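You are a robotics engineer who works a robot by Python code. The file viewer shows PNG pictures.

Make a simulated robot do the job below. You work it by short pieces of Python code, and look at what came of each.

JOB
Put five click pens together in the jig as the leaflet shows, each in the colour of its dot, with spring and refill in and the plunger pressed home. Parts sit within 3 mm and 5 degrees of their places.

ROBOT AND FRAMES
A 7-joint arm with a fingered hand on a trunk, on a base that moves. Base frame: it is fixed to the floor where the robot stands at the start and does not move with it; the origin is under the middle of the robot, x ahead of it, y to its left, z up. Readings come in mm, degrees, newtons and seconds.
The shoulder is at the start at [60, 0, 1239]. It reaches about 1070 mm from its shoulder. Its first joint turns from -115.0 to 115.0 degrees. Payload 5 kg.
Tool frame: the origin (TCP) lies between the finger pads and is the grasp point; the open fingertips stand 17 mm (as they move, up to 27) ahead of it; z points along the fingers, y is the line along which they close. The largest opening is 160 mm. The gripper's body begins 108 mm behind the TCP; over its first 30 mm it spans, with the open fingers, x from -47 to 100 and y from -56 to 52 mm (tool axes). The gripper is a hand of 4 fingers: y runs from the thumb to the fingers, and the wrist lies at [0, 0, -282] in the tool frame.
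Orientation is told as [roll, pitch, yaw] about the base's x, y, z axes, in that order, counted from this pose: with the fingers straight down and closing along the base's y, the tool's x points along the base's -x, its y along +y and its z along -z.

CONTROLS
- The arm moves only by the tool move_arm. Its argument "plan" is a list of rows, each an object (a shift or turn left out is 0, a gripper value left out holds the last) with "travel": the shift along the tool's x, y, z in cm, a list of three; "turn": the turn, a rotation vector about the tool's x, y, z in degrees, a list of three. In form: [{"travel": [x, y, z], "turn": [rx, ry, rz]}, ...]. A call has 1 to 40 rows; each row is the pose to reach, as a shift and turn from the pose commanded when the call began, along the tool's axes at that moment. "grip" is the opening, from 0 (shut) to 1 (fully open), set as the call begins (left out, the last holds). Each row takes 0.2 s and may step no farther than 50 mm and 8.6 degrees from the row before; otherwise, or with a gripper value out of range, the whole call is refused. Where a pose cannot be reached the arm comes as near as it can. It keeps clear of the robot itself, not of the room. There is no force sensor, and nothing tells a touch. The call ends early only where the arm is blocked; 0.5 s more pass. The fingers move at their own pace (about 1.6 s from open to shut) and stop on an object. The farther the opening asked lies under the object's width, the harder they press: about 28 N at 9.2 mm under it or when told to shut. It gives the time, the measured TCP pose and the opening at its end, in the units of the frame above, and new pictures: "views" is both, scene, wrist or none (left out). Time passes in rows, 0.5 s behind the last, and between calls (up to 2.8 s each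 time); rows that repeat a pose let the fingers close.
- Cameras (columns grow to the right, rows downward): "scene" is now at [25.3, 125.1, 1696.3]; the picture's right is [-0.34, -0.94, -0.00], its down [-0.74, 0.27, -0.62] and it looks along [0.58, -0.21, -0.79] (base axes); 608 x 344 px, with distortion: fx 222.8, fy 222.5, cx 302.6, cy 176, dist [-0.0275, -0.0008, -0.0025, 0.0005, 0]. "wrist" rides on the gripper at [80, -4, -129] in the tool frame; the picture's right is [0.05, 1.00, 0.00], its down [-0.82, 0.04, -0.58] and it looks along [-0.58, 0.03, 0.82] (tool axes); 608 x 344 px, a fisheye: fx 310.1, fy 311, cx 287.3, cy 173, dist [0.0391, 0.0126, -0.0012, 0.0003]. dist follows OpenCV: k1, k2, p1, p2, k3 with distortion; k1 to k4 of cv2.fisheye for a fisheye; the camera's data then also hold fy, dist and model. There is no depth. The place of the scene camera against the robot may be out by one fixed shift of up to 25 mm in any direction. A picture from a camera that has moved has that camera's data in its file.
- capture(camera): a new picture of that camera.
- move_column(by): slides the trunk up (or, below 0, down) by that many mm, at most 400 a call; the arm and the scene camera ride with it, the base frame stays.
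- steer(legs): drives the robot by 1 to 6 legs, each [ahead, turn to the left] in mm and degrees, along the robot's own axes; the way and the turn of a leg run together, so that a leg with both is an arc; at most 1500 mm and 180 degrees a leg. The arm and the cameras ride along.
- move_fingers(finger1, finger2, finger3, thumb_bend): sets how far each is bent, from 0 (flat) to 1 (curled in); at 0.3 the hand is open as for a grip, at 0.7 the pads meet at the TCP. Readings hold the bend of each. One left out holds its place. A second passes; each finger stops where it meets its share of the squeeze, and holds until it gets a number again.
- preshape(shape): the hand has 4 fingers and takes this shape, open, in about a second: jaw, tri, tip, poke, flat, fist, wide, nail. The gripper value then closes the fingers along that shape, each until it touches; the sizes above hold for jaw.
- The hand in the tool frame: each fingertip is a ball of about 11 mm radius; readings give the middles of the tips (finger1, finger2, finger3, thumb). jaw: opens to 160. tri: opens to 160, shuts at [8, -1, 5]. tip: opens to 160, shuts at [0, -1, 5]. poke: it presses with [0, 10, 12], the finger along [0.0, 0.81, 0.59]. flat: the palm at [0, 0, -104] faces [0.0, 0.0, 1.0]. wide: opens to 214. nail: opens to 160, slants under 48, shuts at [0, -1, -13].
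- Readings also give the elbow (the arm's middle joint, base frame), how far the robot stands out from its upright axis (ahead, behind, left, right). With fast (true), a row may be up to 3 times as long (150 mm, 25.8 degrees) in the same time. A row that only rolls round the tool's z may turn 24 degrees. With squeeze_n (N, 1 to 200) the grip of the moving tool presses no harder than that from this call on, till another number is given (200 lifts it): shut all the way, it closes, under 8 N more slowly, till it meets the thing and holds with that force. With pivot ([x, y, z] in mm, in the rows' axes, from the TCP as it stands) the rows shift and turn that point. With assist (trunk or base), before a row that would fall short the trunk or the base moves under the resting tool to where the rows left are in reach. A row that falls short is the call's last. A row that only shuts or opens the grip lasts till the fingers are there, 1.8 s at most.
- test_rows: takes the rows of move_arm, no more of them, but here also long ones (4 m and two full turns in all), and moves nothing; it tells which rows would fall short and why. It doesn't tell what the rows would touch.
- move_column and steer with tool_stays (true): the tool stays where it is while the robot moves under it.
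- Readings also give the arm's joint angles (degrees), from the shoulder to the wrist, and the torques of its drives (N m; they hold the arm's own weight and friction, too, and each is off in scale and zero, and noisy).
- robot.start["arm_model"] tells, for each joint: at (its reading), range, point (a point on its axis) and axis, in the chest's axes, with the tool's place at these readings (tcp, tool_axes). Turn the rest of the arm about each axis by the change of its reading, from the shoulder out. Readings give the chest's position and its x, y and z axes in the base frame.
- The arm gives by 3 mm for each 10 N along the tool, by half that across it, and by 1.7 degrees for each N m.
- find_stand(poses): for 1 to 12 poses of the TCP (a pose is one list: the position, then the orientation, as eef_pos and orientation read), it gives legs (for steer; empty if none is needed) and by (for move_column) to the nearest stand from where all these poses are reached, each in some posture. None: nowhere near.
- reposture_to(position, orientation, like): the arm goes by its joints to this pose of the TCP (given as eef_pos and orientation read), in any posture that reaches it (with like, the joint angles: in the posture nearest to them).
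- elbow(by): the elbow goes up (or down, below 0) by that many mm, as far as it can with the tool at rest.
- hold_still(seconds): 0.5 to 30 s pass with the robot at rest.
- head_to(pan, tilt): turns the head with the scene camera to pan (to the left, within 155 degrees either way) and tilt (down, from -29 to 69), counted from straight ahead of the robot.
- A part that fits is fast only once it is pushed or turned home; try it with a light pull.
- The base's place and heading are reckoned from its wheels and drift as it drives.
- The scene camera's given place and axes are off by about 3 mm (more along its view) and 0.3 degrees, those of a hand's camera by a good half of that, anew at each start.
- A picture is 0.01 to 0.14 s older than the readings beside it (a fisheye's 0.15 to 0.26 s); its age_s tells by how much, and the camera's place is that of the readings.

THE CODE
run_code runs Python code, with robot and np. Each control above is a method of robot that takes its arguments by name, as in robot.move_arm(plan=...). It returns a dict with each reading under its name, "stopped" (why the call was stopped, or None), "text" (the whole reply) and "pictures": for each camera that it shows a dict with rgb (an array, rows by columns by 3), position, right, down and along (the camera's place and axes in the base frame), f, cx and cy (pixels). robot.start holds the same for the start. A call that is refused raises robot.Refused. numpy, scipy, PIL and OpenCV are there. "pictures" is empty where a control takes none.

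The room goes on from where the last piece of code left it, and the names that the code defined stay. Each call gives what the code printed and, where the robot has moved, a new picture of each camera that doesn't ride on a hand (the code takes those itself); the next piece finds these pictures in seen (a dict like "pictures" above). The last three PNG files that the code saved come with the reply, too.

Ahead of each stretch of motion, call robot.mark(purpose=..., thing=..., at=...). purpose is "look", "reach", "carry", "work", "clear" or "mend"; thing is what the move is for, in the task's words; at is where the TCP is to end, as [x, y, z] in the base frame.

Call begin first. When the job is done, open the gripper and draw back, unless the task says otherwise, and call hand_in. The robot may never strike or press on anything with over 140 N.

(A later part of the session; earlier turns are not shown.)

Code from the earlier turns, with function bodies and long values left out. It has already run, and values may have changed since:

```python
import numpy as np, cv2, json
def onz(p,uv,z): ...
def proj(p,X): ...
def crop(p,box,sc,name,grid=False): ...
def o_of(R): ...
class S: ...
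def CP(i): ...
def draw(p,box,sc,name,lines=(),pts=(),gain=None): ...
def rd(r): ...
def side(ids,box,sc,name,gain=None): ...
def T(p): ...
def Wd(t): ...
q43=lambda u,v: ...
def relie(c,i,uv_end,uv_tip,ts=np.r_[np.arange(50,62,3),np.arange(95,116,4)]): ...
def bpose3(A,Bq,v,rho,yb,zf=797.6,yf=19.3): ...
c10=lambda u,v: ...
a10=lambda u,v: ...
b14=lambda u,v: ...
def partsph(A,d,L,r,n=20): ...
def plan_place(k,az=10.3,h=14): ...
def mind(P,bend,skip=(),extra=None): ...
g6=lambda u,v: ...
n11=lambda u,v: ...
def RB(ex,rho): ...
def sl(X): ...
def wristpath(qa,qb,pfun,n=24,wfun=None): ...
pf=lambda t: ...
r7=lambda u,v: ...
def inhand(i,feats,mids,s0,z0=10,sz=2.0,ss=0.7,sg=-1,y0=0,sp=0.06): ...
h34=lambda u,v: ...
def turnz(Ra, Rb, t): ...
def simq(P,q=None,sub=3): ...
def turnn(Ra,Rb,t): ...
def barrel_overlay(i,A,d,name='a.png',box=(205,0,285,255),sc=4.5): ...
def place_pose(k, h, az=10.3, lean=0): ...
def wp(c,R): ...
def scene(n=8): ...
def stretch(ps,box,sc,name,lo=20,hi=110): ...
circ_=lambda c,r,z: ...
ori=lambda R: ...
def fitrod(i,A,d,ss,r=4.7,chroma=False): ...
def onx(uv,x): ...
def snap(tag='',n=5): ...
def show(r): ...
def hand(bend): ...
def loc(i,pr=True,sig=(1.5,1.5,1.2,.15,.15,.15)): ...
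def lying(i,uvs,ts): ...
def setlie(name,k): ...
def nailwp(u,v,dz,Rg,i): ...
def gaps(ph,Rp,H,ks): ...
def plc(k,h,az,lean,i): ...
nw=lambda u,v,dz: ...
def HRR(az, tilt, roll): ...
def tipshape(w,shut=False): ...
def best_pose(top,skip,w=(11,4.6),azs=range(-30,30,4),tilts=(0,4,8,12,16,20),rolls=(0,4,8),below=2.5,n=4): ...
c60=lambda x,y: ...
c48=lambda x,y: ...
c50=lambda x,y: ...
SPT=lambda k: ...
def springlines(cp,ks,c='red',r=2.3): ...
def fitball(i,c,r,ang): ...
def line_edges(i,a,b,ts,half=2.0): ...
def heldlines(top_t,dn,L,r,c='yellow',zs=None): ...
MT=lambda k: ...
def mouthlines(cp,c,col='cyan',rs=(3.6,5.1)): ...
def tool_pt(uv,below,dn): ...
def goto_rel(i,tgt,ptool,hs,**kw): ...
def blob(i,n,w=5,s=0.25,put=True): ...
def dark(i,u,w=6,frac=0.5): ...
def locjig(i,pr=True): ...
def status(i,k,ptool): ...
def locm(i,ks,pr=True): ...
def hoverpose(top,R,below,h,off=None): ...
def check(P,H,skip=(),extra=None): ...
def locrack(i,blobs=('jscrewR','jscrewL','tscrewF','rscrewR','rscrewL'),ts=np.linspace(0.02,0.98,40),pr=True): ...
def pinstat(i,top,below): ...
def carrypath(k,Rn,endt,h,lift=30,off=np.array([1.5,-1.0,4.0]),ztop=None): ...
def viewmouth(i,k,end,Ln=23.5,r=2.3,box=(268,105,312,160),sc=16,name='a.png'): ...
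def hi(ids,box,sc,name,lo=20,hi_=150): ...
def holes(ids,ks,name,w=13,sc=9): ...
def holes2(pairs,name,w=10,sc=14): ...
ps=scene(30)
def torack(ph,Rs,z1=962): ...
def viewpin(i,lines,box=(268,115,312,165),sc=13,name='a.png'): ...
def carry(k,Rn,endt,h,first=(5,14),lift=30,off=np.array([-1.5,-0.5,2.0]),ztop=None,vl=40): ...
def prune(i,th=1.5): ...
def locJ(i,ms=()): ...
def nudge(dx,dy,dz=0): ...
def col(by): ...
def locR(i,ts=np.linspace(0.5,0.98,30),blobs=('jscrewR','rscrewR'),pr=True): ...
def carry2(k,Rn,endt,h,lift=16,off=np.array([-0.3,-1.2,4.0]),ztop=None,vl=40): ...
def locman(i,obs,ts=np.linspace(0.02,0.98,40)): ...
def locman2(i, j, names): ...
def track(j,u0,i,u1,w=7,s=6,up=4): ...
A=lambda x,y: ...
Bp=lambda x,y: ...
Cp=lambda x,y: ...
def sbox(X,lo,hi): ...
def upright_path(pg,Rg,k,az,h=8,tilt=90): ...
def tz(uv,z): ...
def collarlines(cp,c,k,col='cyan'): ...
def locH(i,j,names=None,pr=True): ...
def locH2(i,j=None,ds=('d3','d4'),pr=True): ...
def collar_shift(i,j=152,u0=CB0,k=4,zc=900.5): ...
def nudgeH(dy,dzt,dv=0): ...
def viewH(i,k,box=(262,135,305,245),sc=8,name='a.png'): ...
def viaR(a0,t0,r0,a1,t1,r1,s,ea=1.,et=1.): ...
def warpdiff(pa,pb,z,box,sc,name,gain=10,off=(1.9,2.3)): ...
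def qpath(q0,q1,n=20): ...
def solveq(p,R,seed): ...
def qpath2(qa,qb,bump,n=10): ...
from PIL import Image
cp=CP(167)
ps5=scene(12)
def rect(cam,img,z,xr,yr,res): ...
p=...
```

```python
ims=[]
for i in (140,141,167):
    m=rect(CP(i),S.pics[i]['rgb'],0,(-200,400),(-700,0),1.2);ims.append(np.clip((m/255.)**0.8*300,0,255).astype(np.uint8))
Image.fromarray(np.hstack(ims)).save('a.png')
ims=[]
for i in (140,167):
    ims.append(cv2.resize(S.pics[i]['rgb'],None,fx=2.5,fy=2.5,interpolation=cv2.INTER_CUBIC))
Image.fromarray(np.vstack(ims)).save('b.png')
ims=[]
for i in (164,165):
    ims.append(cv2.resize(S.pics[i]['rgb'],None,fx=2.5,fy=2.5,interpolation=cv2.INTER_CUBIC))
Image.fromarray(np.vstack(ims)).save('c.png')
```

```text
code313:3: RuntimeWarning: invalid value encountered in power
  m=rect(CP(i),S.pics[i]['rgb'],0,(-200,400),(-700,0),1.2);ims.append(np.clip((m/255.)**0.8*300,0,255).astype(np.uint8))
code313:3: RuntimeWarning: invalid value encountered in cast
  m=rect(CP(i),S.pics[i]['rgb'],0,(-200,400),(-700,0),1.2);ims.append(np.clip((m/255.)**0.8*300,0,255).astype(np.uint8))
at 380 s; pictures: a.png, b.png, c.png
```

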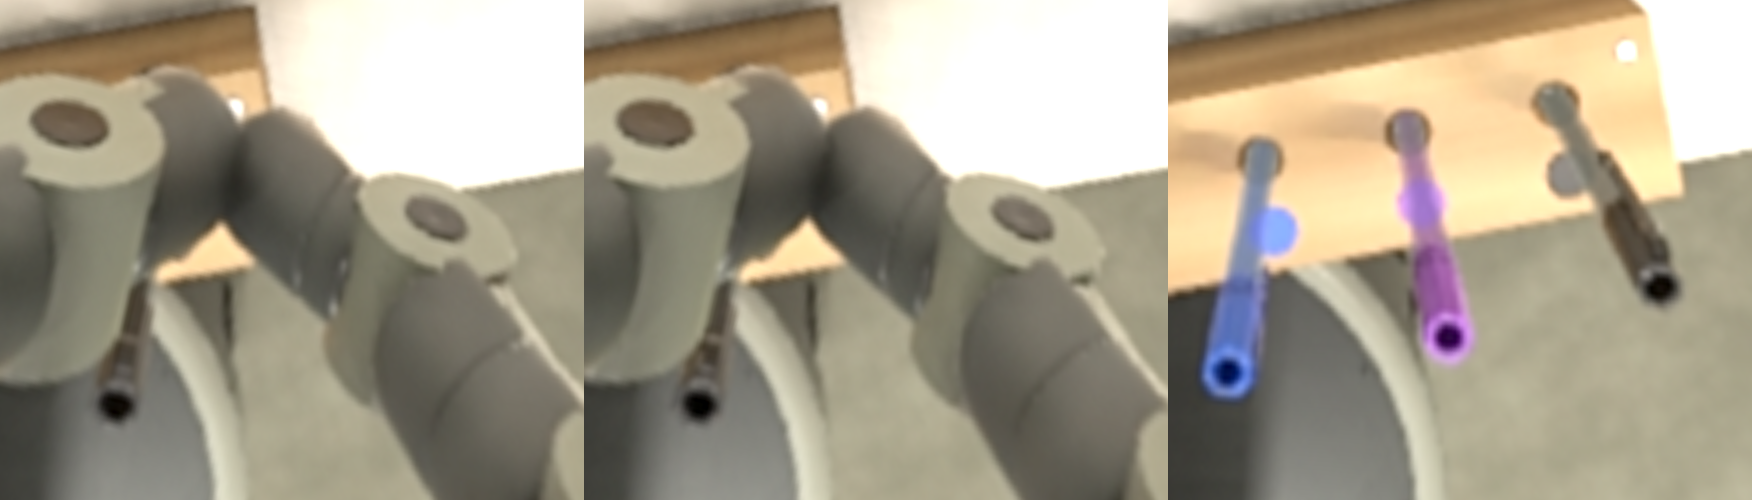

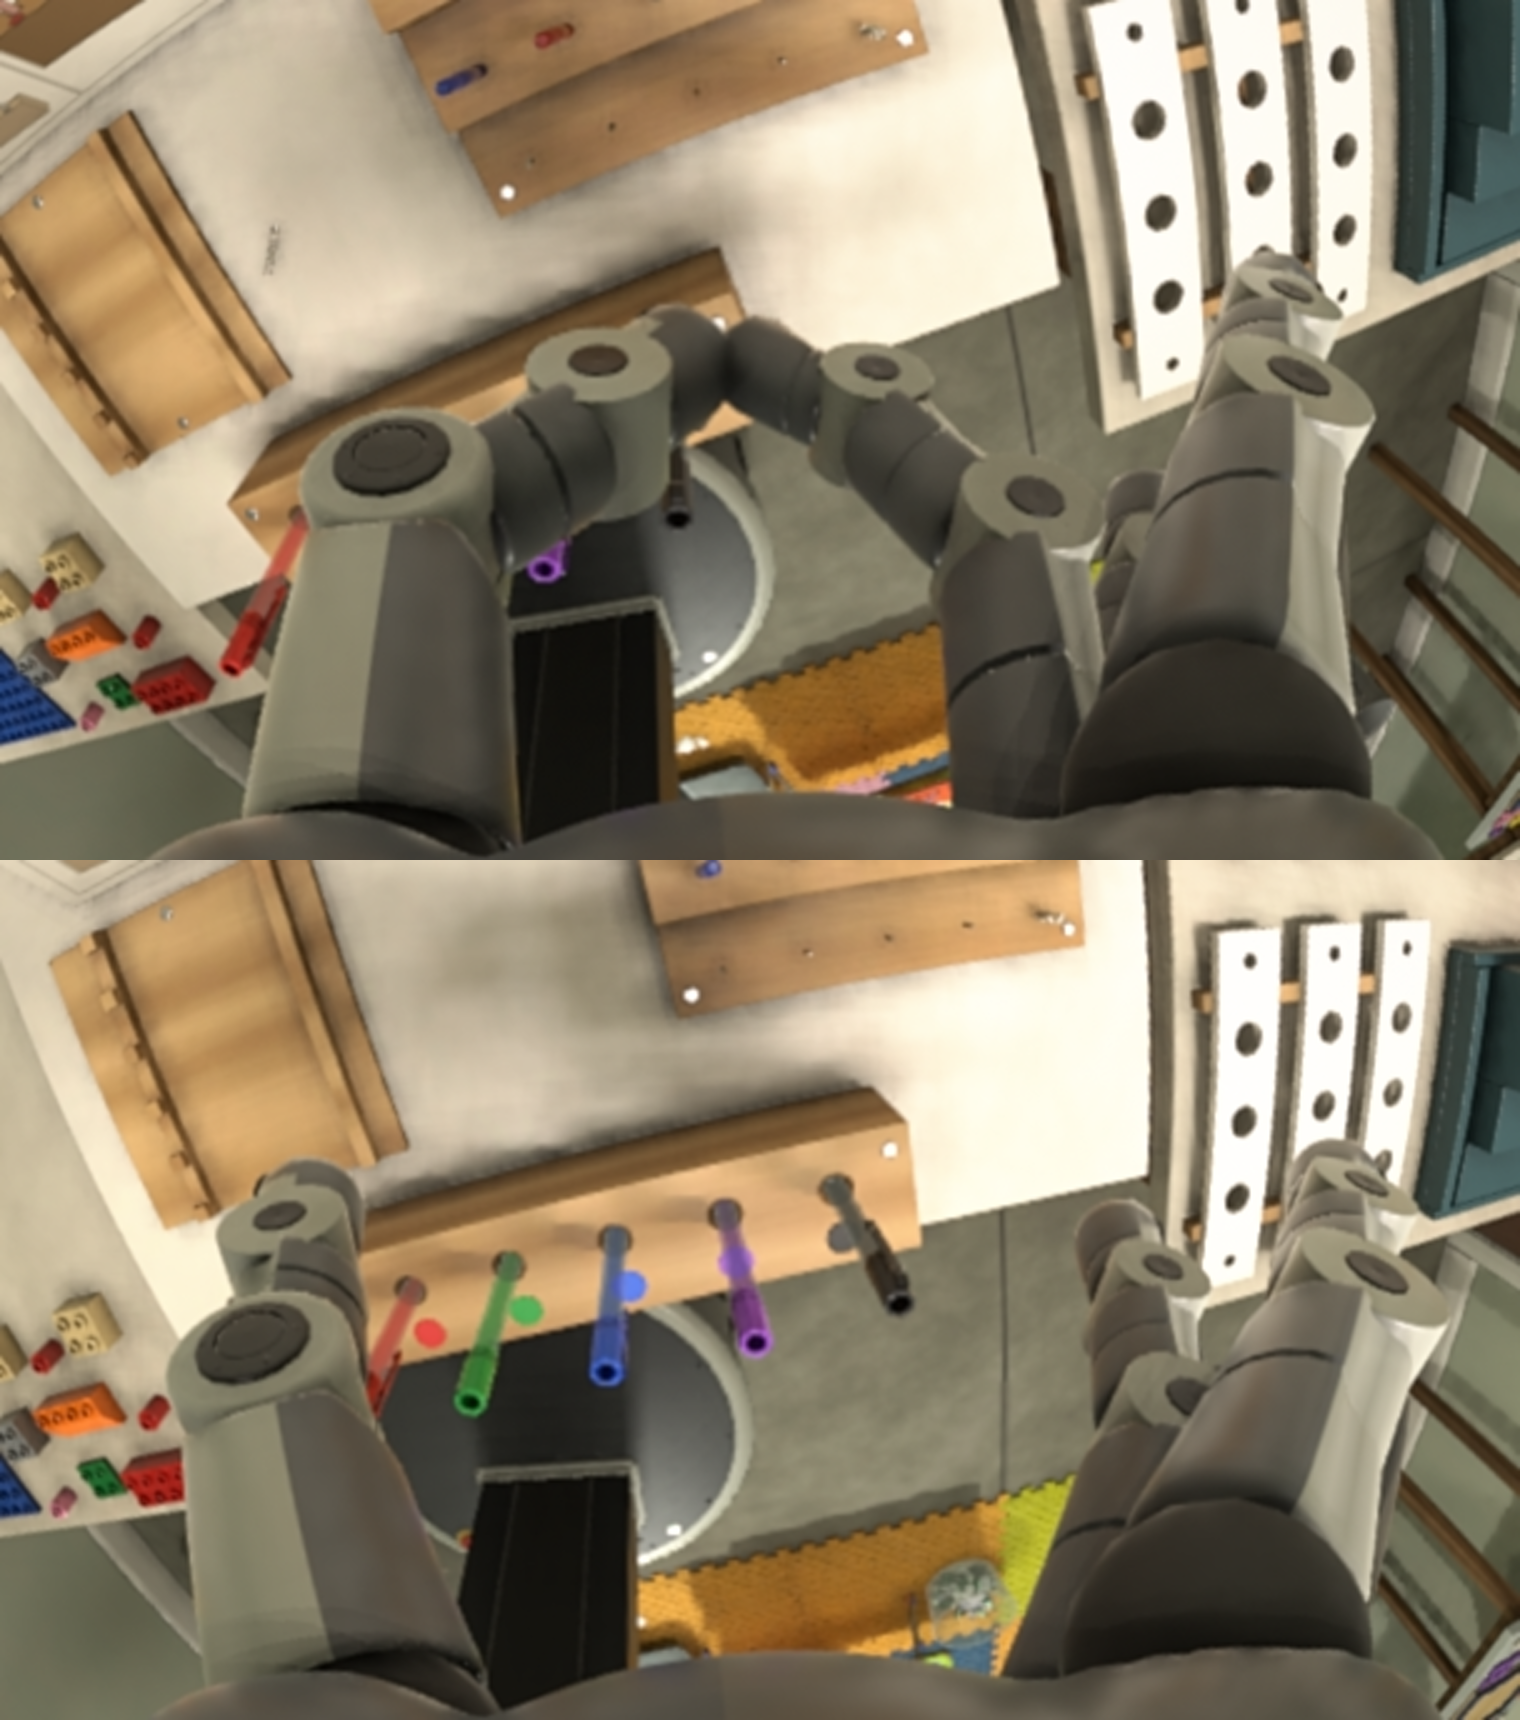

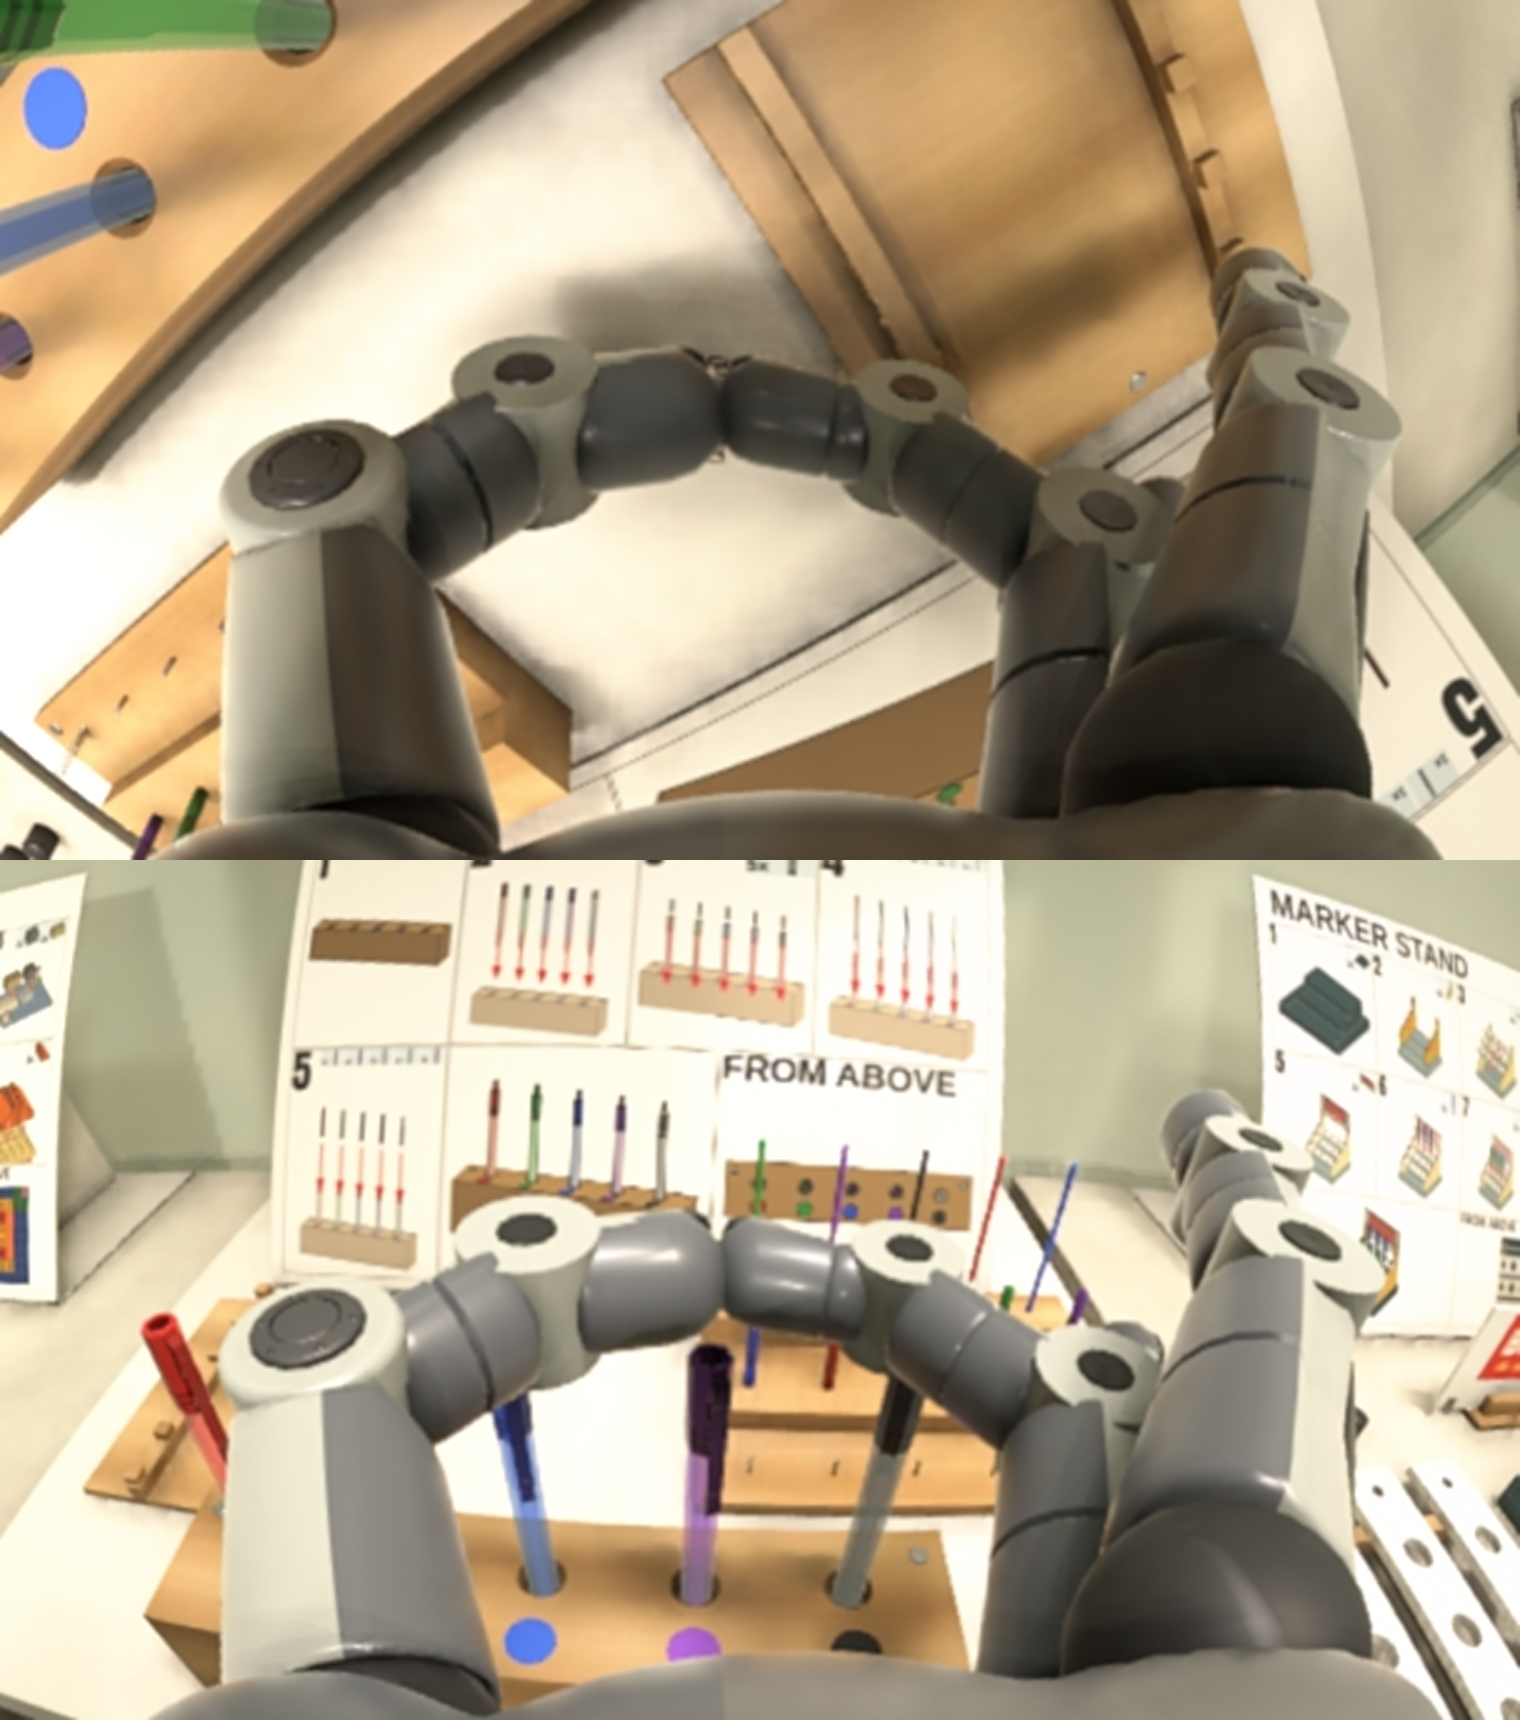

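```python
def rectT(cam,img,z,ur,vr,res):
    us=np.arange(ur[1],ur[0],-res);vs=np.arange(vr[1],vr[0],-res);V,U=np.meshgrid(vs,us)
    uv=proj(cam,Wd(np.c_[U.ravel(),V.ravel(),np.full(U.size,z)])).reshape(*U.shape,2).astype(np.float32)
    return np.clip(cv2.remap(np.asarray(img,np.float32),uv[...,0],uv[...,1],cv2.INTER_CUBIC),0,255)
def hp(img,g=5,k=7):
    a=np.log(np.asarray(img,np.float32).mean(2)+8);m=cv2.medianBlur(np.clip(np.asarray(img,np.float32).mean(2),0,255).astype(np.uint8),k).astype(np.float32)
    d=np.clip(128+(a-np.log(m+8))*128*g,0,255);return np.dstack([d]*3)
ims=[rectT(CP(i),S.pics[i]['rgb'],783,(480,900),(-620,40),0.7) for i in (167,166)]
Image.fromarray(np.vstack(ims).astype(np.uint8)).save('a.png')
crop(hp(S.pics[167]['rgb']).astype(np.uint8),(0,0,608,344),3,'b.png')
crop(hp(S.pics[140]['rgb']).astype(np.uint8),(0,0,608,344),3,'c.png')
print(o_of(S.pics[164]['R']), S.pics[164]['tips'],S.pics[165]['tips'],S.pics[166]['tips'])
```

```text
[  6.3   9.2 -24.7] [[30.0, 109.8, -3.7], [-0.5, 8.4, -11.0], [-30.4, 110.3, -3.8], [0.4, -12.3, -13.9]] [[30.3, 100.4, 1.8], [0.2, 7.2, -11.1], [-29.6, 100.1, 1.6], [-0.2, -12.4, -13.5]] [[30.3, 100.4, 1.8], [0.2, 7.2, -11.1], [-29.6, 100.1, 1.6], [-0.2, -12.4, -13.5]]
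at 380 s; pictures: a.png, b.png, c.png
```

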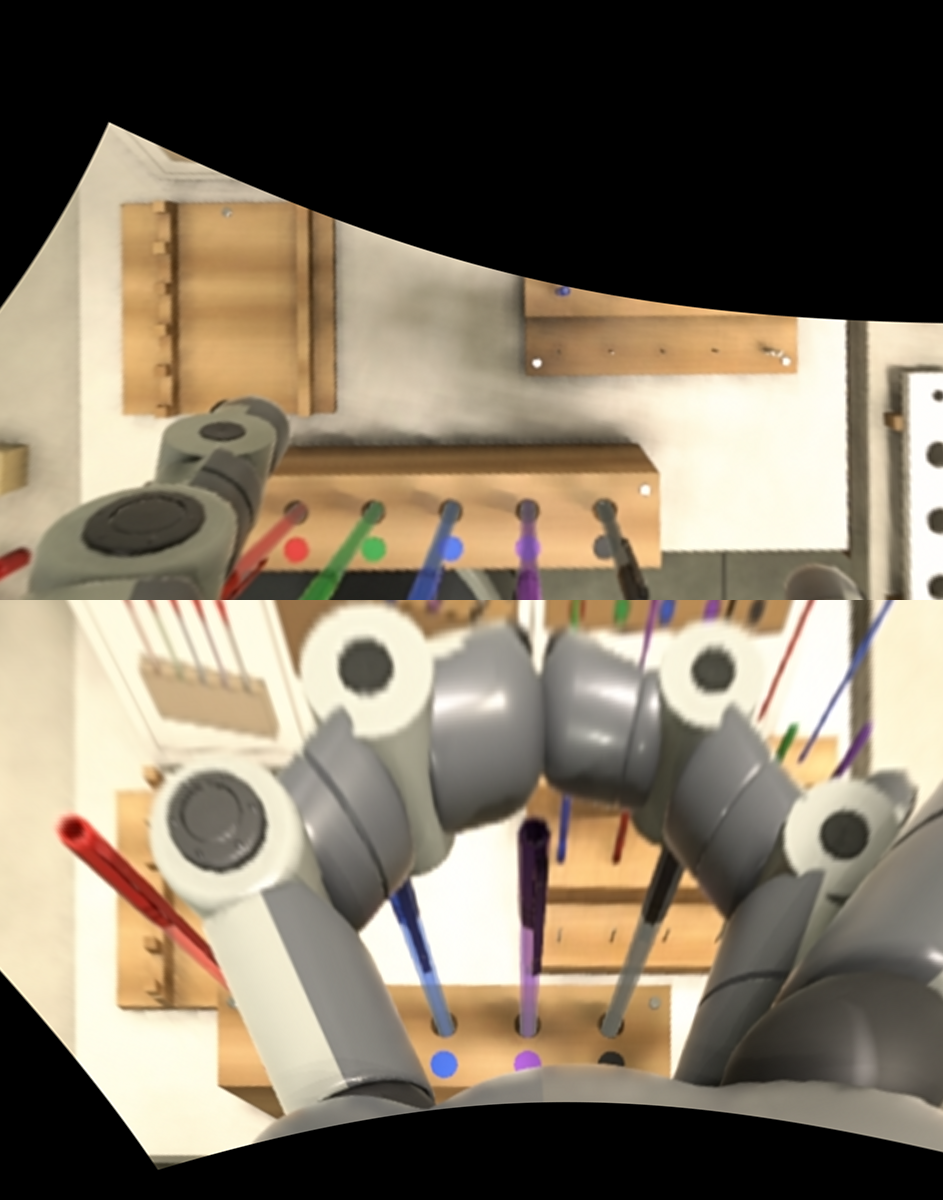

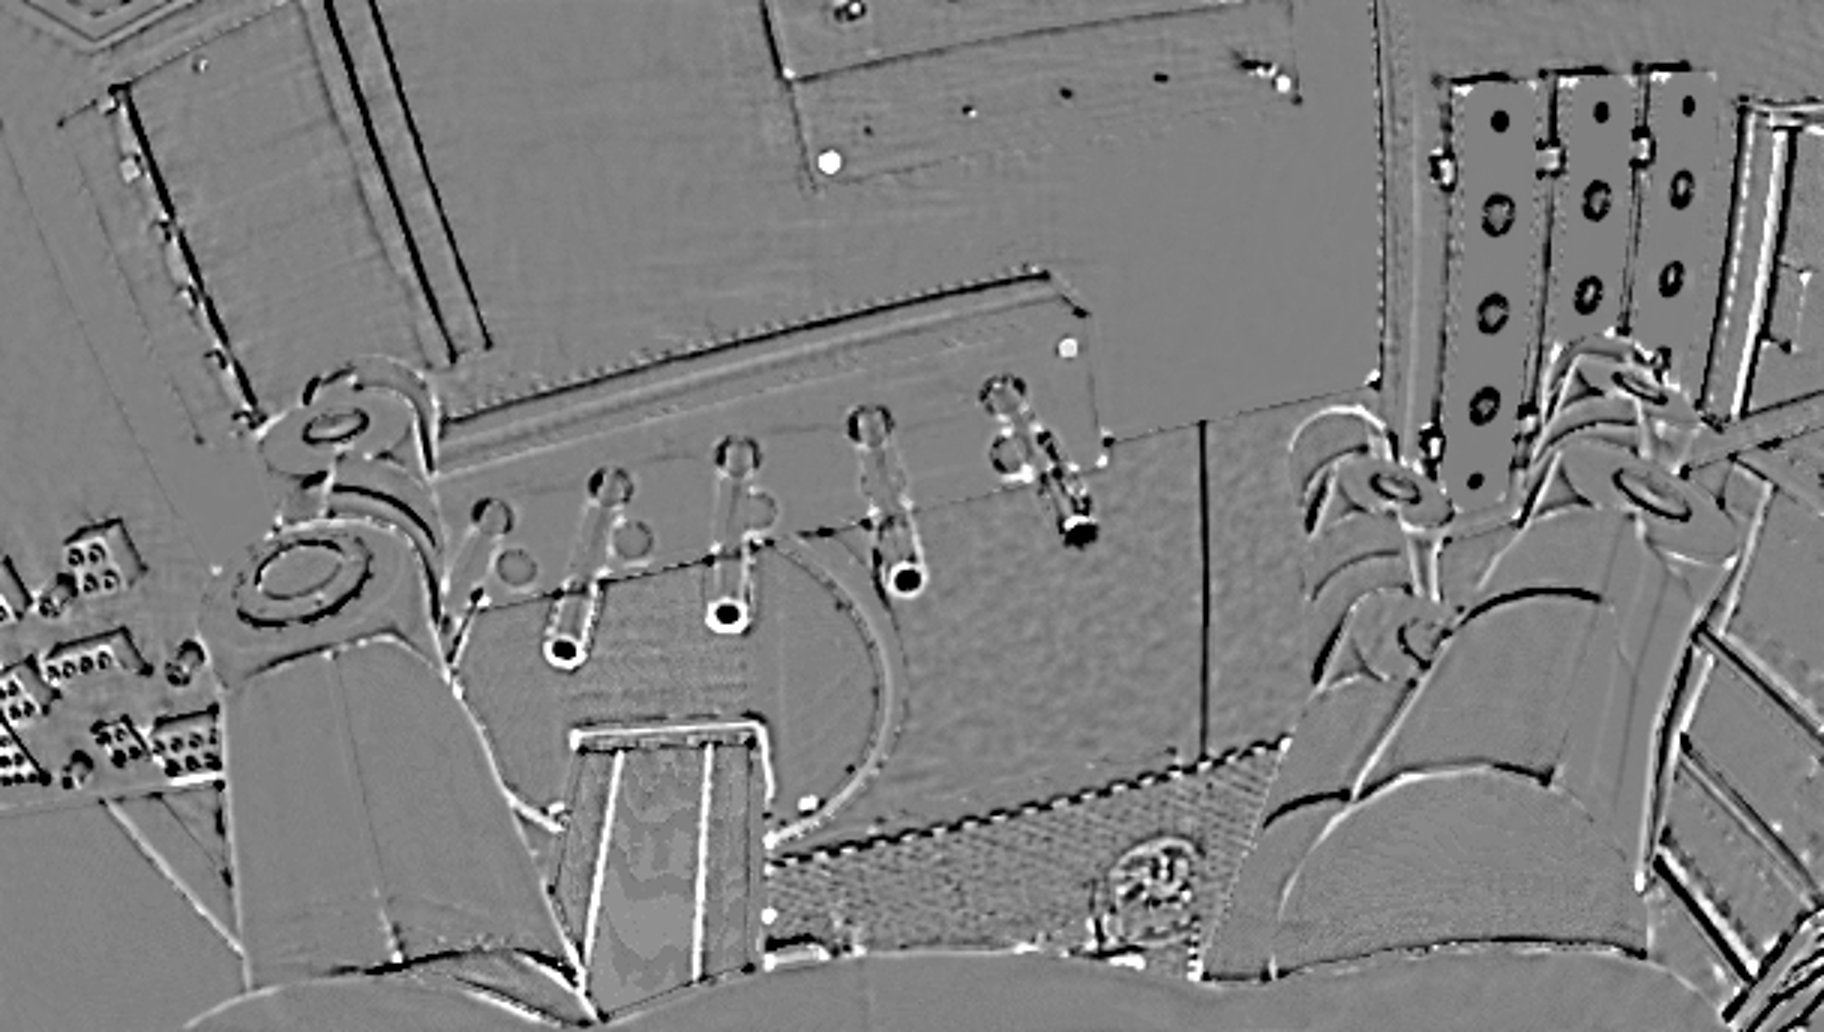

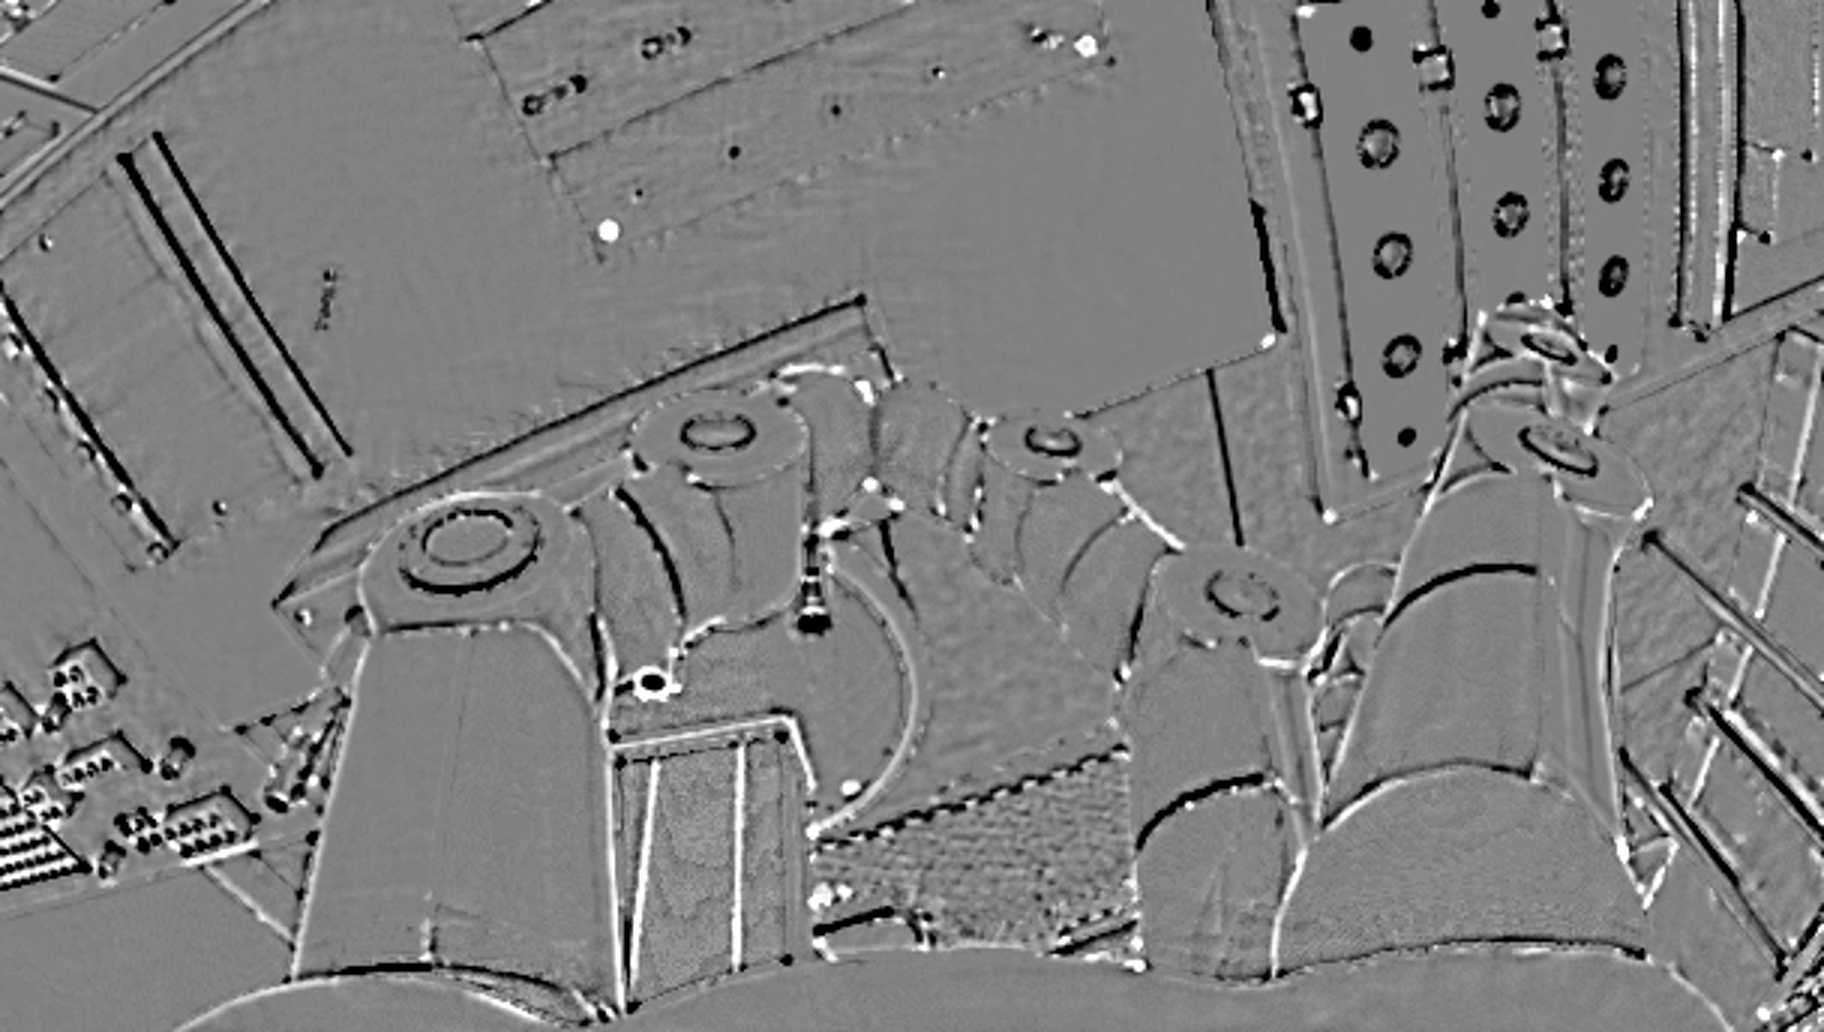

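```python
side([151,165,166],(255,125,320,215),9,'a.png',gain=0.6)
side([150,164],(255,120,320,200),10,'b.png',gain=0.6)
for i in (149,150,151,158,163,164,165): print(i,S.pics[i]['tips'])
```

```text
149 [[30.2, 112.0, -4.8], [1.1, 5.3, -12.8], [-30.4, 110.4, -4.5], [0.1, -12.4, -15.4]]
150 [[29.8, 100.0, 2.1], [0.5, 5.3, -12.0], [-30.4, 100.0, 1.4], [0.1, -12.4, -15.4]]
151 [[29.8, 100.0, 2.1], [-0.2, 5.3, -13.2], [-29.5, 99.7, 1.9], [0.1, -12.4, -15.4]]
158 [[29.8, 100.0, 2.1], [-0.2, 5.3, -13.2], [-29.5, 99.7, 1.9], [0.1, -12.4, -15.4]]
163 [[30.0, 111.6, -4.1], [-0.5, 8.4, -11.0], [-30.4, 111.9, -3.8], [0.4, -12.3, -13.9]]
164 [[30.0, 109.8, -3.7], [-0.5, 8.4, -11.0], [-30.4, 110.3, -3.8], [0.4, -12.3, -13.9]]
165 [[30.3, 100.4, 1.8], [0.2, 7.2, -11.1], [-29.6, 100.1, 1.6], [-0.2, -12.4, -13.5]]
at 380 s; pictures: a.png, b.png
```

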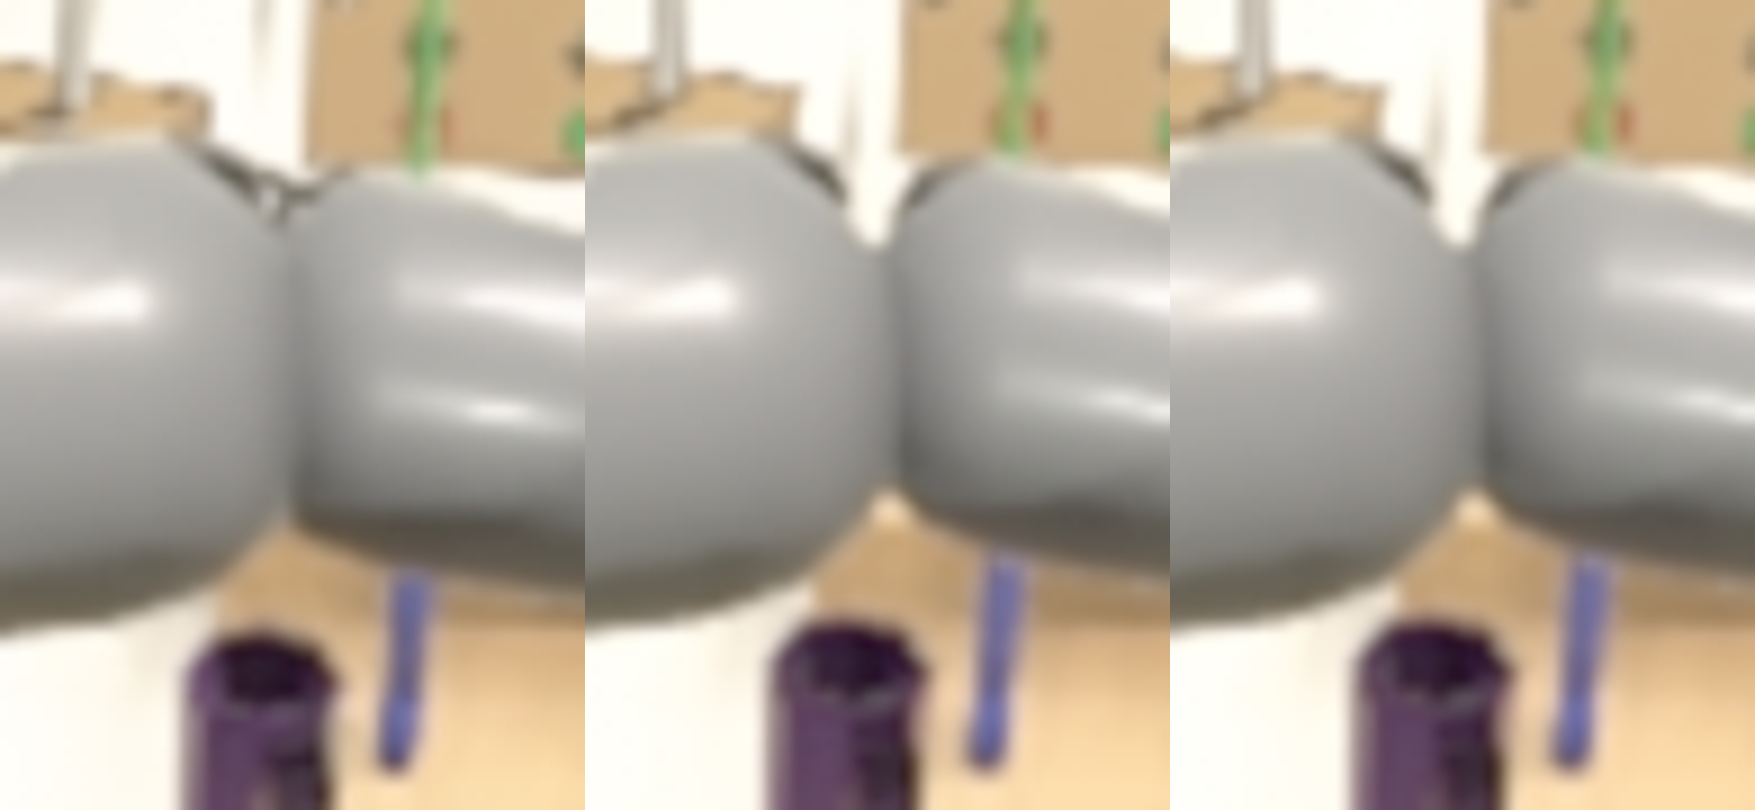

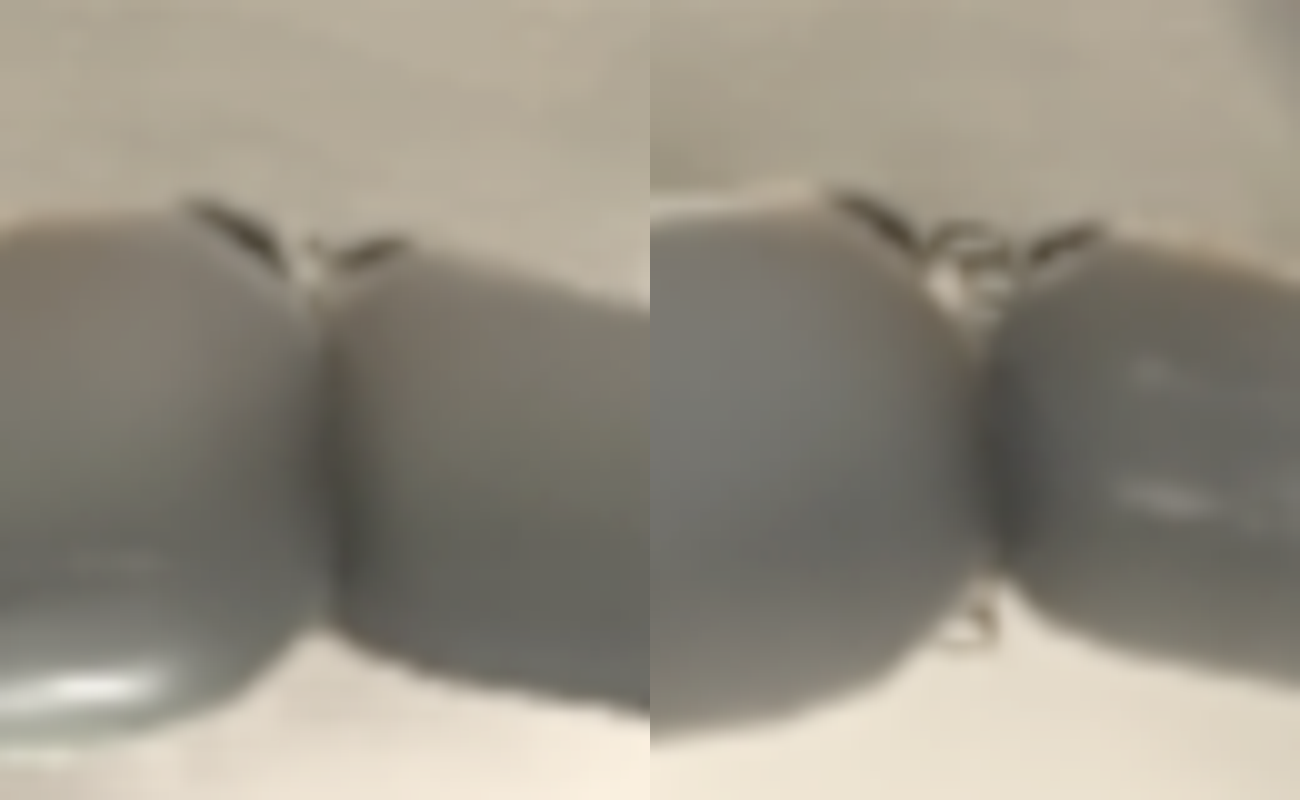

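```python
ps5=scene(40)
def hpf(a,g=8,k=5):
    a=np.asarray(a,np.float32).mean(2);d=np.log(a+8);d=d-cv2.medianBlur(d,k);return np.clip(128+d*128*g,0,255).astype(np.uint8)
box=(215,85,345,190)
crop(ps5,box,10,'a.png');crop(hpf(ps5['avg']),box,10,'b.png')
for nm in ('ps','ps3','ps4'):
    q=globals()[nm];print(nm,q['position'],q['along'],'avg' in q)
crop(hpf(ps['avg']),box,10,'c.png')
print((proj(ps,Wd([668,-216,784]))-[1.9,2.3]-box[:2])*10)
```

```text
ps [  20.6  121.3 1684.5] [ 0.46 -0.21 -0.87] True
ps3 [  20.6  121.2 1688.2] [ 0.46 -0.21 -0.87] True
ps4 [  20.6  121.1 1672.6] [ 0.46 -0.21 -0.87] True
[[681.85 578.66]]
at 380 s; pictures: a.png, b.png, c.png
```

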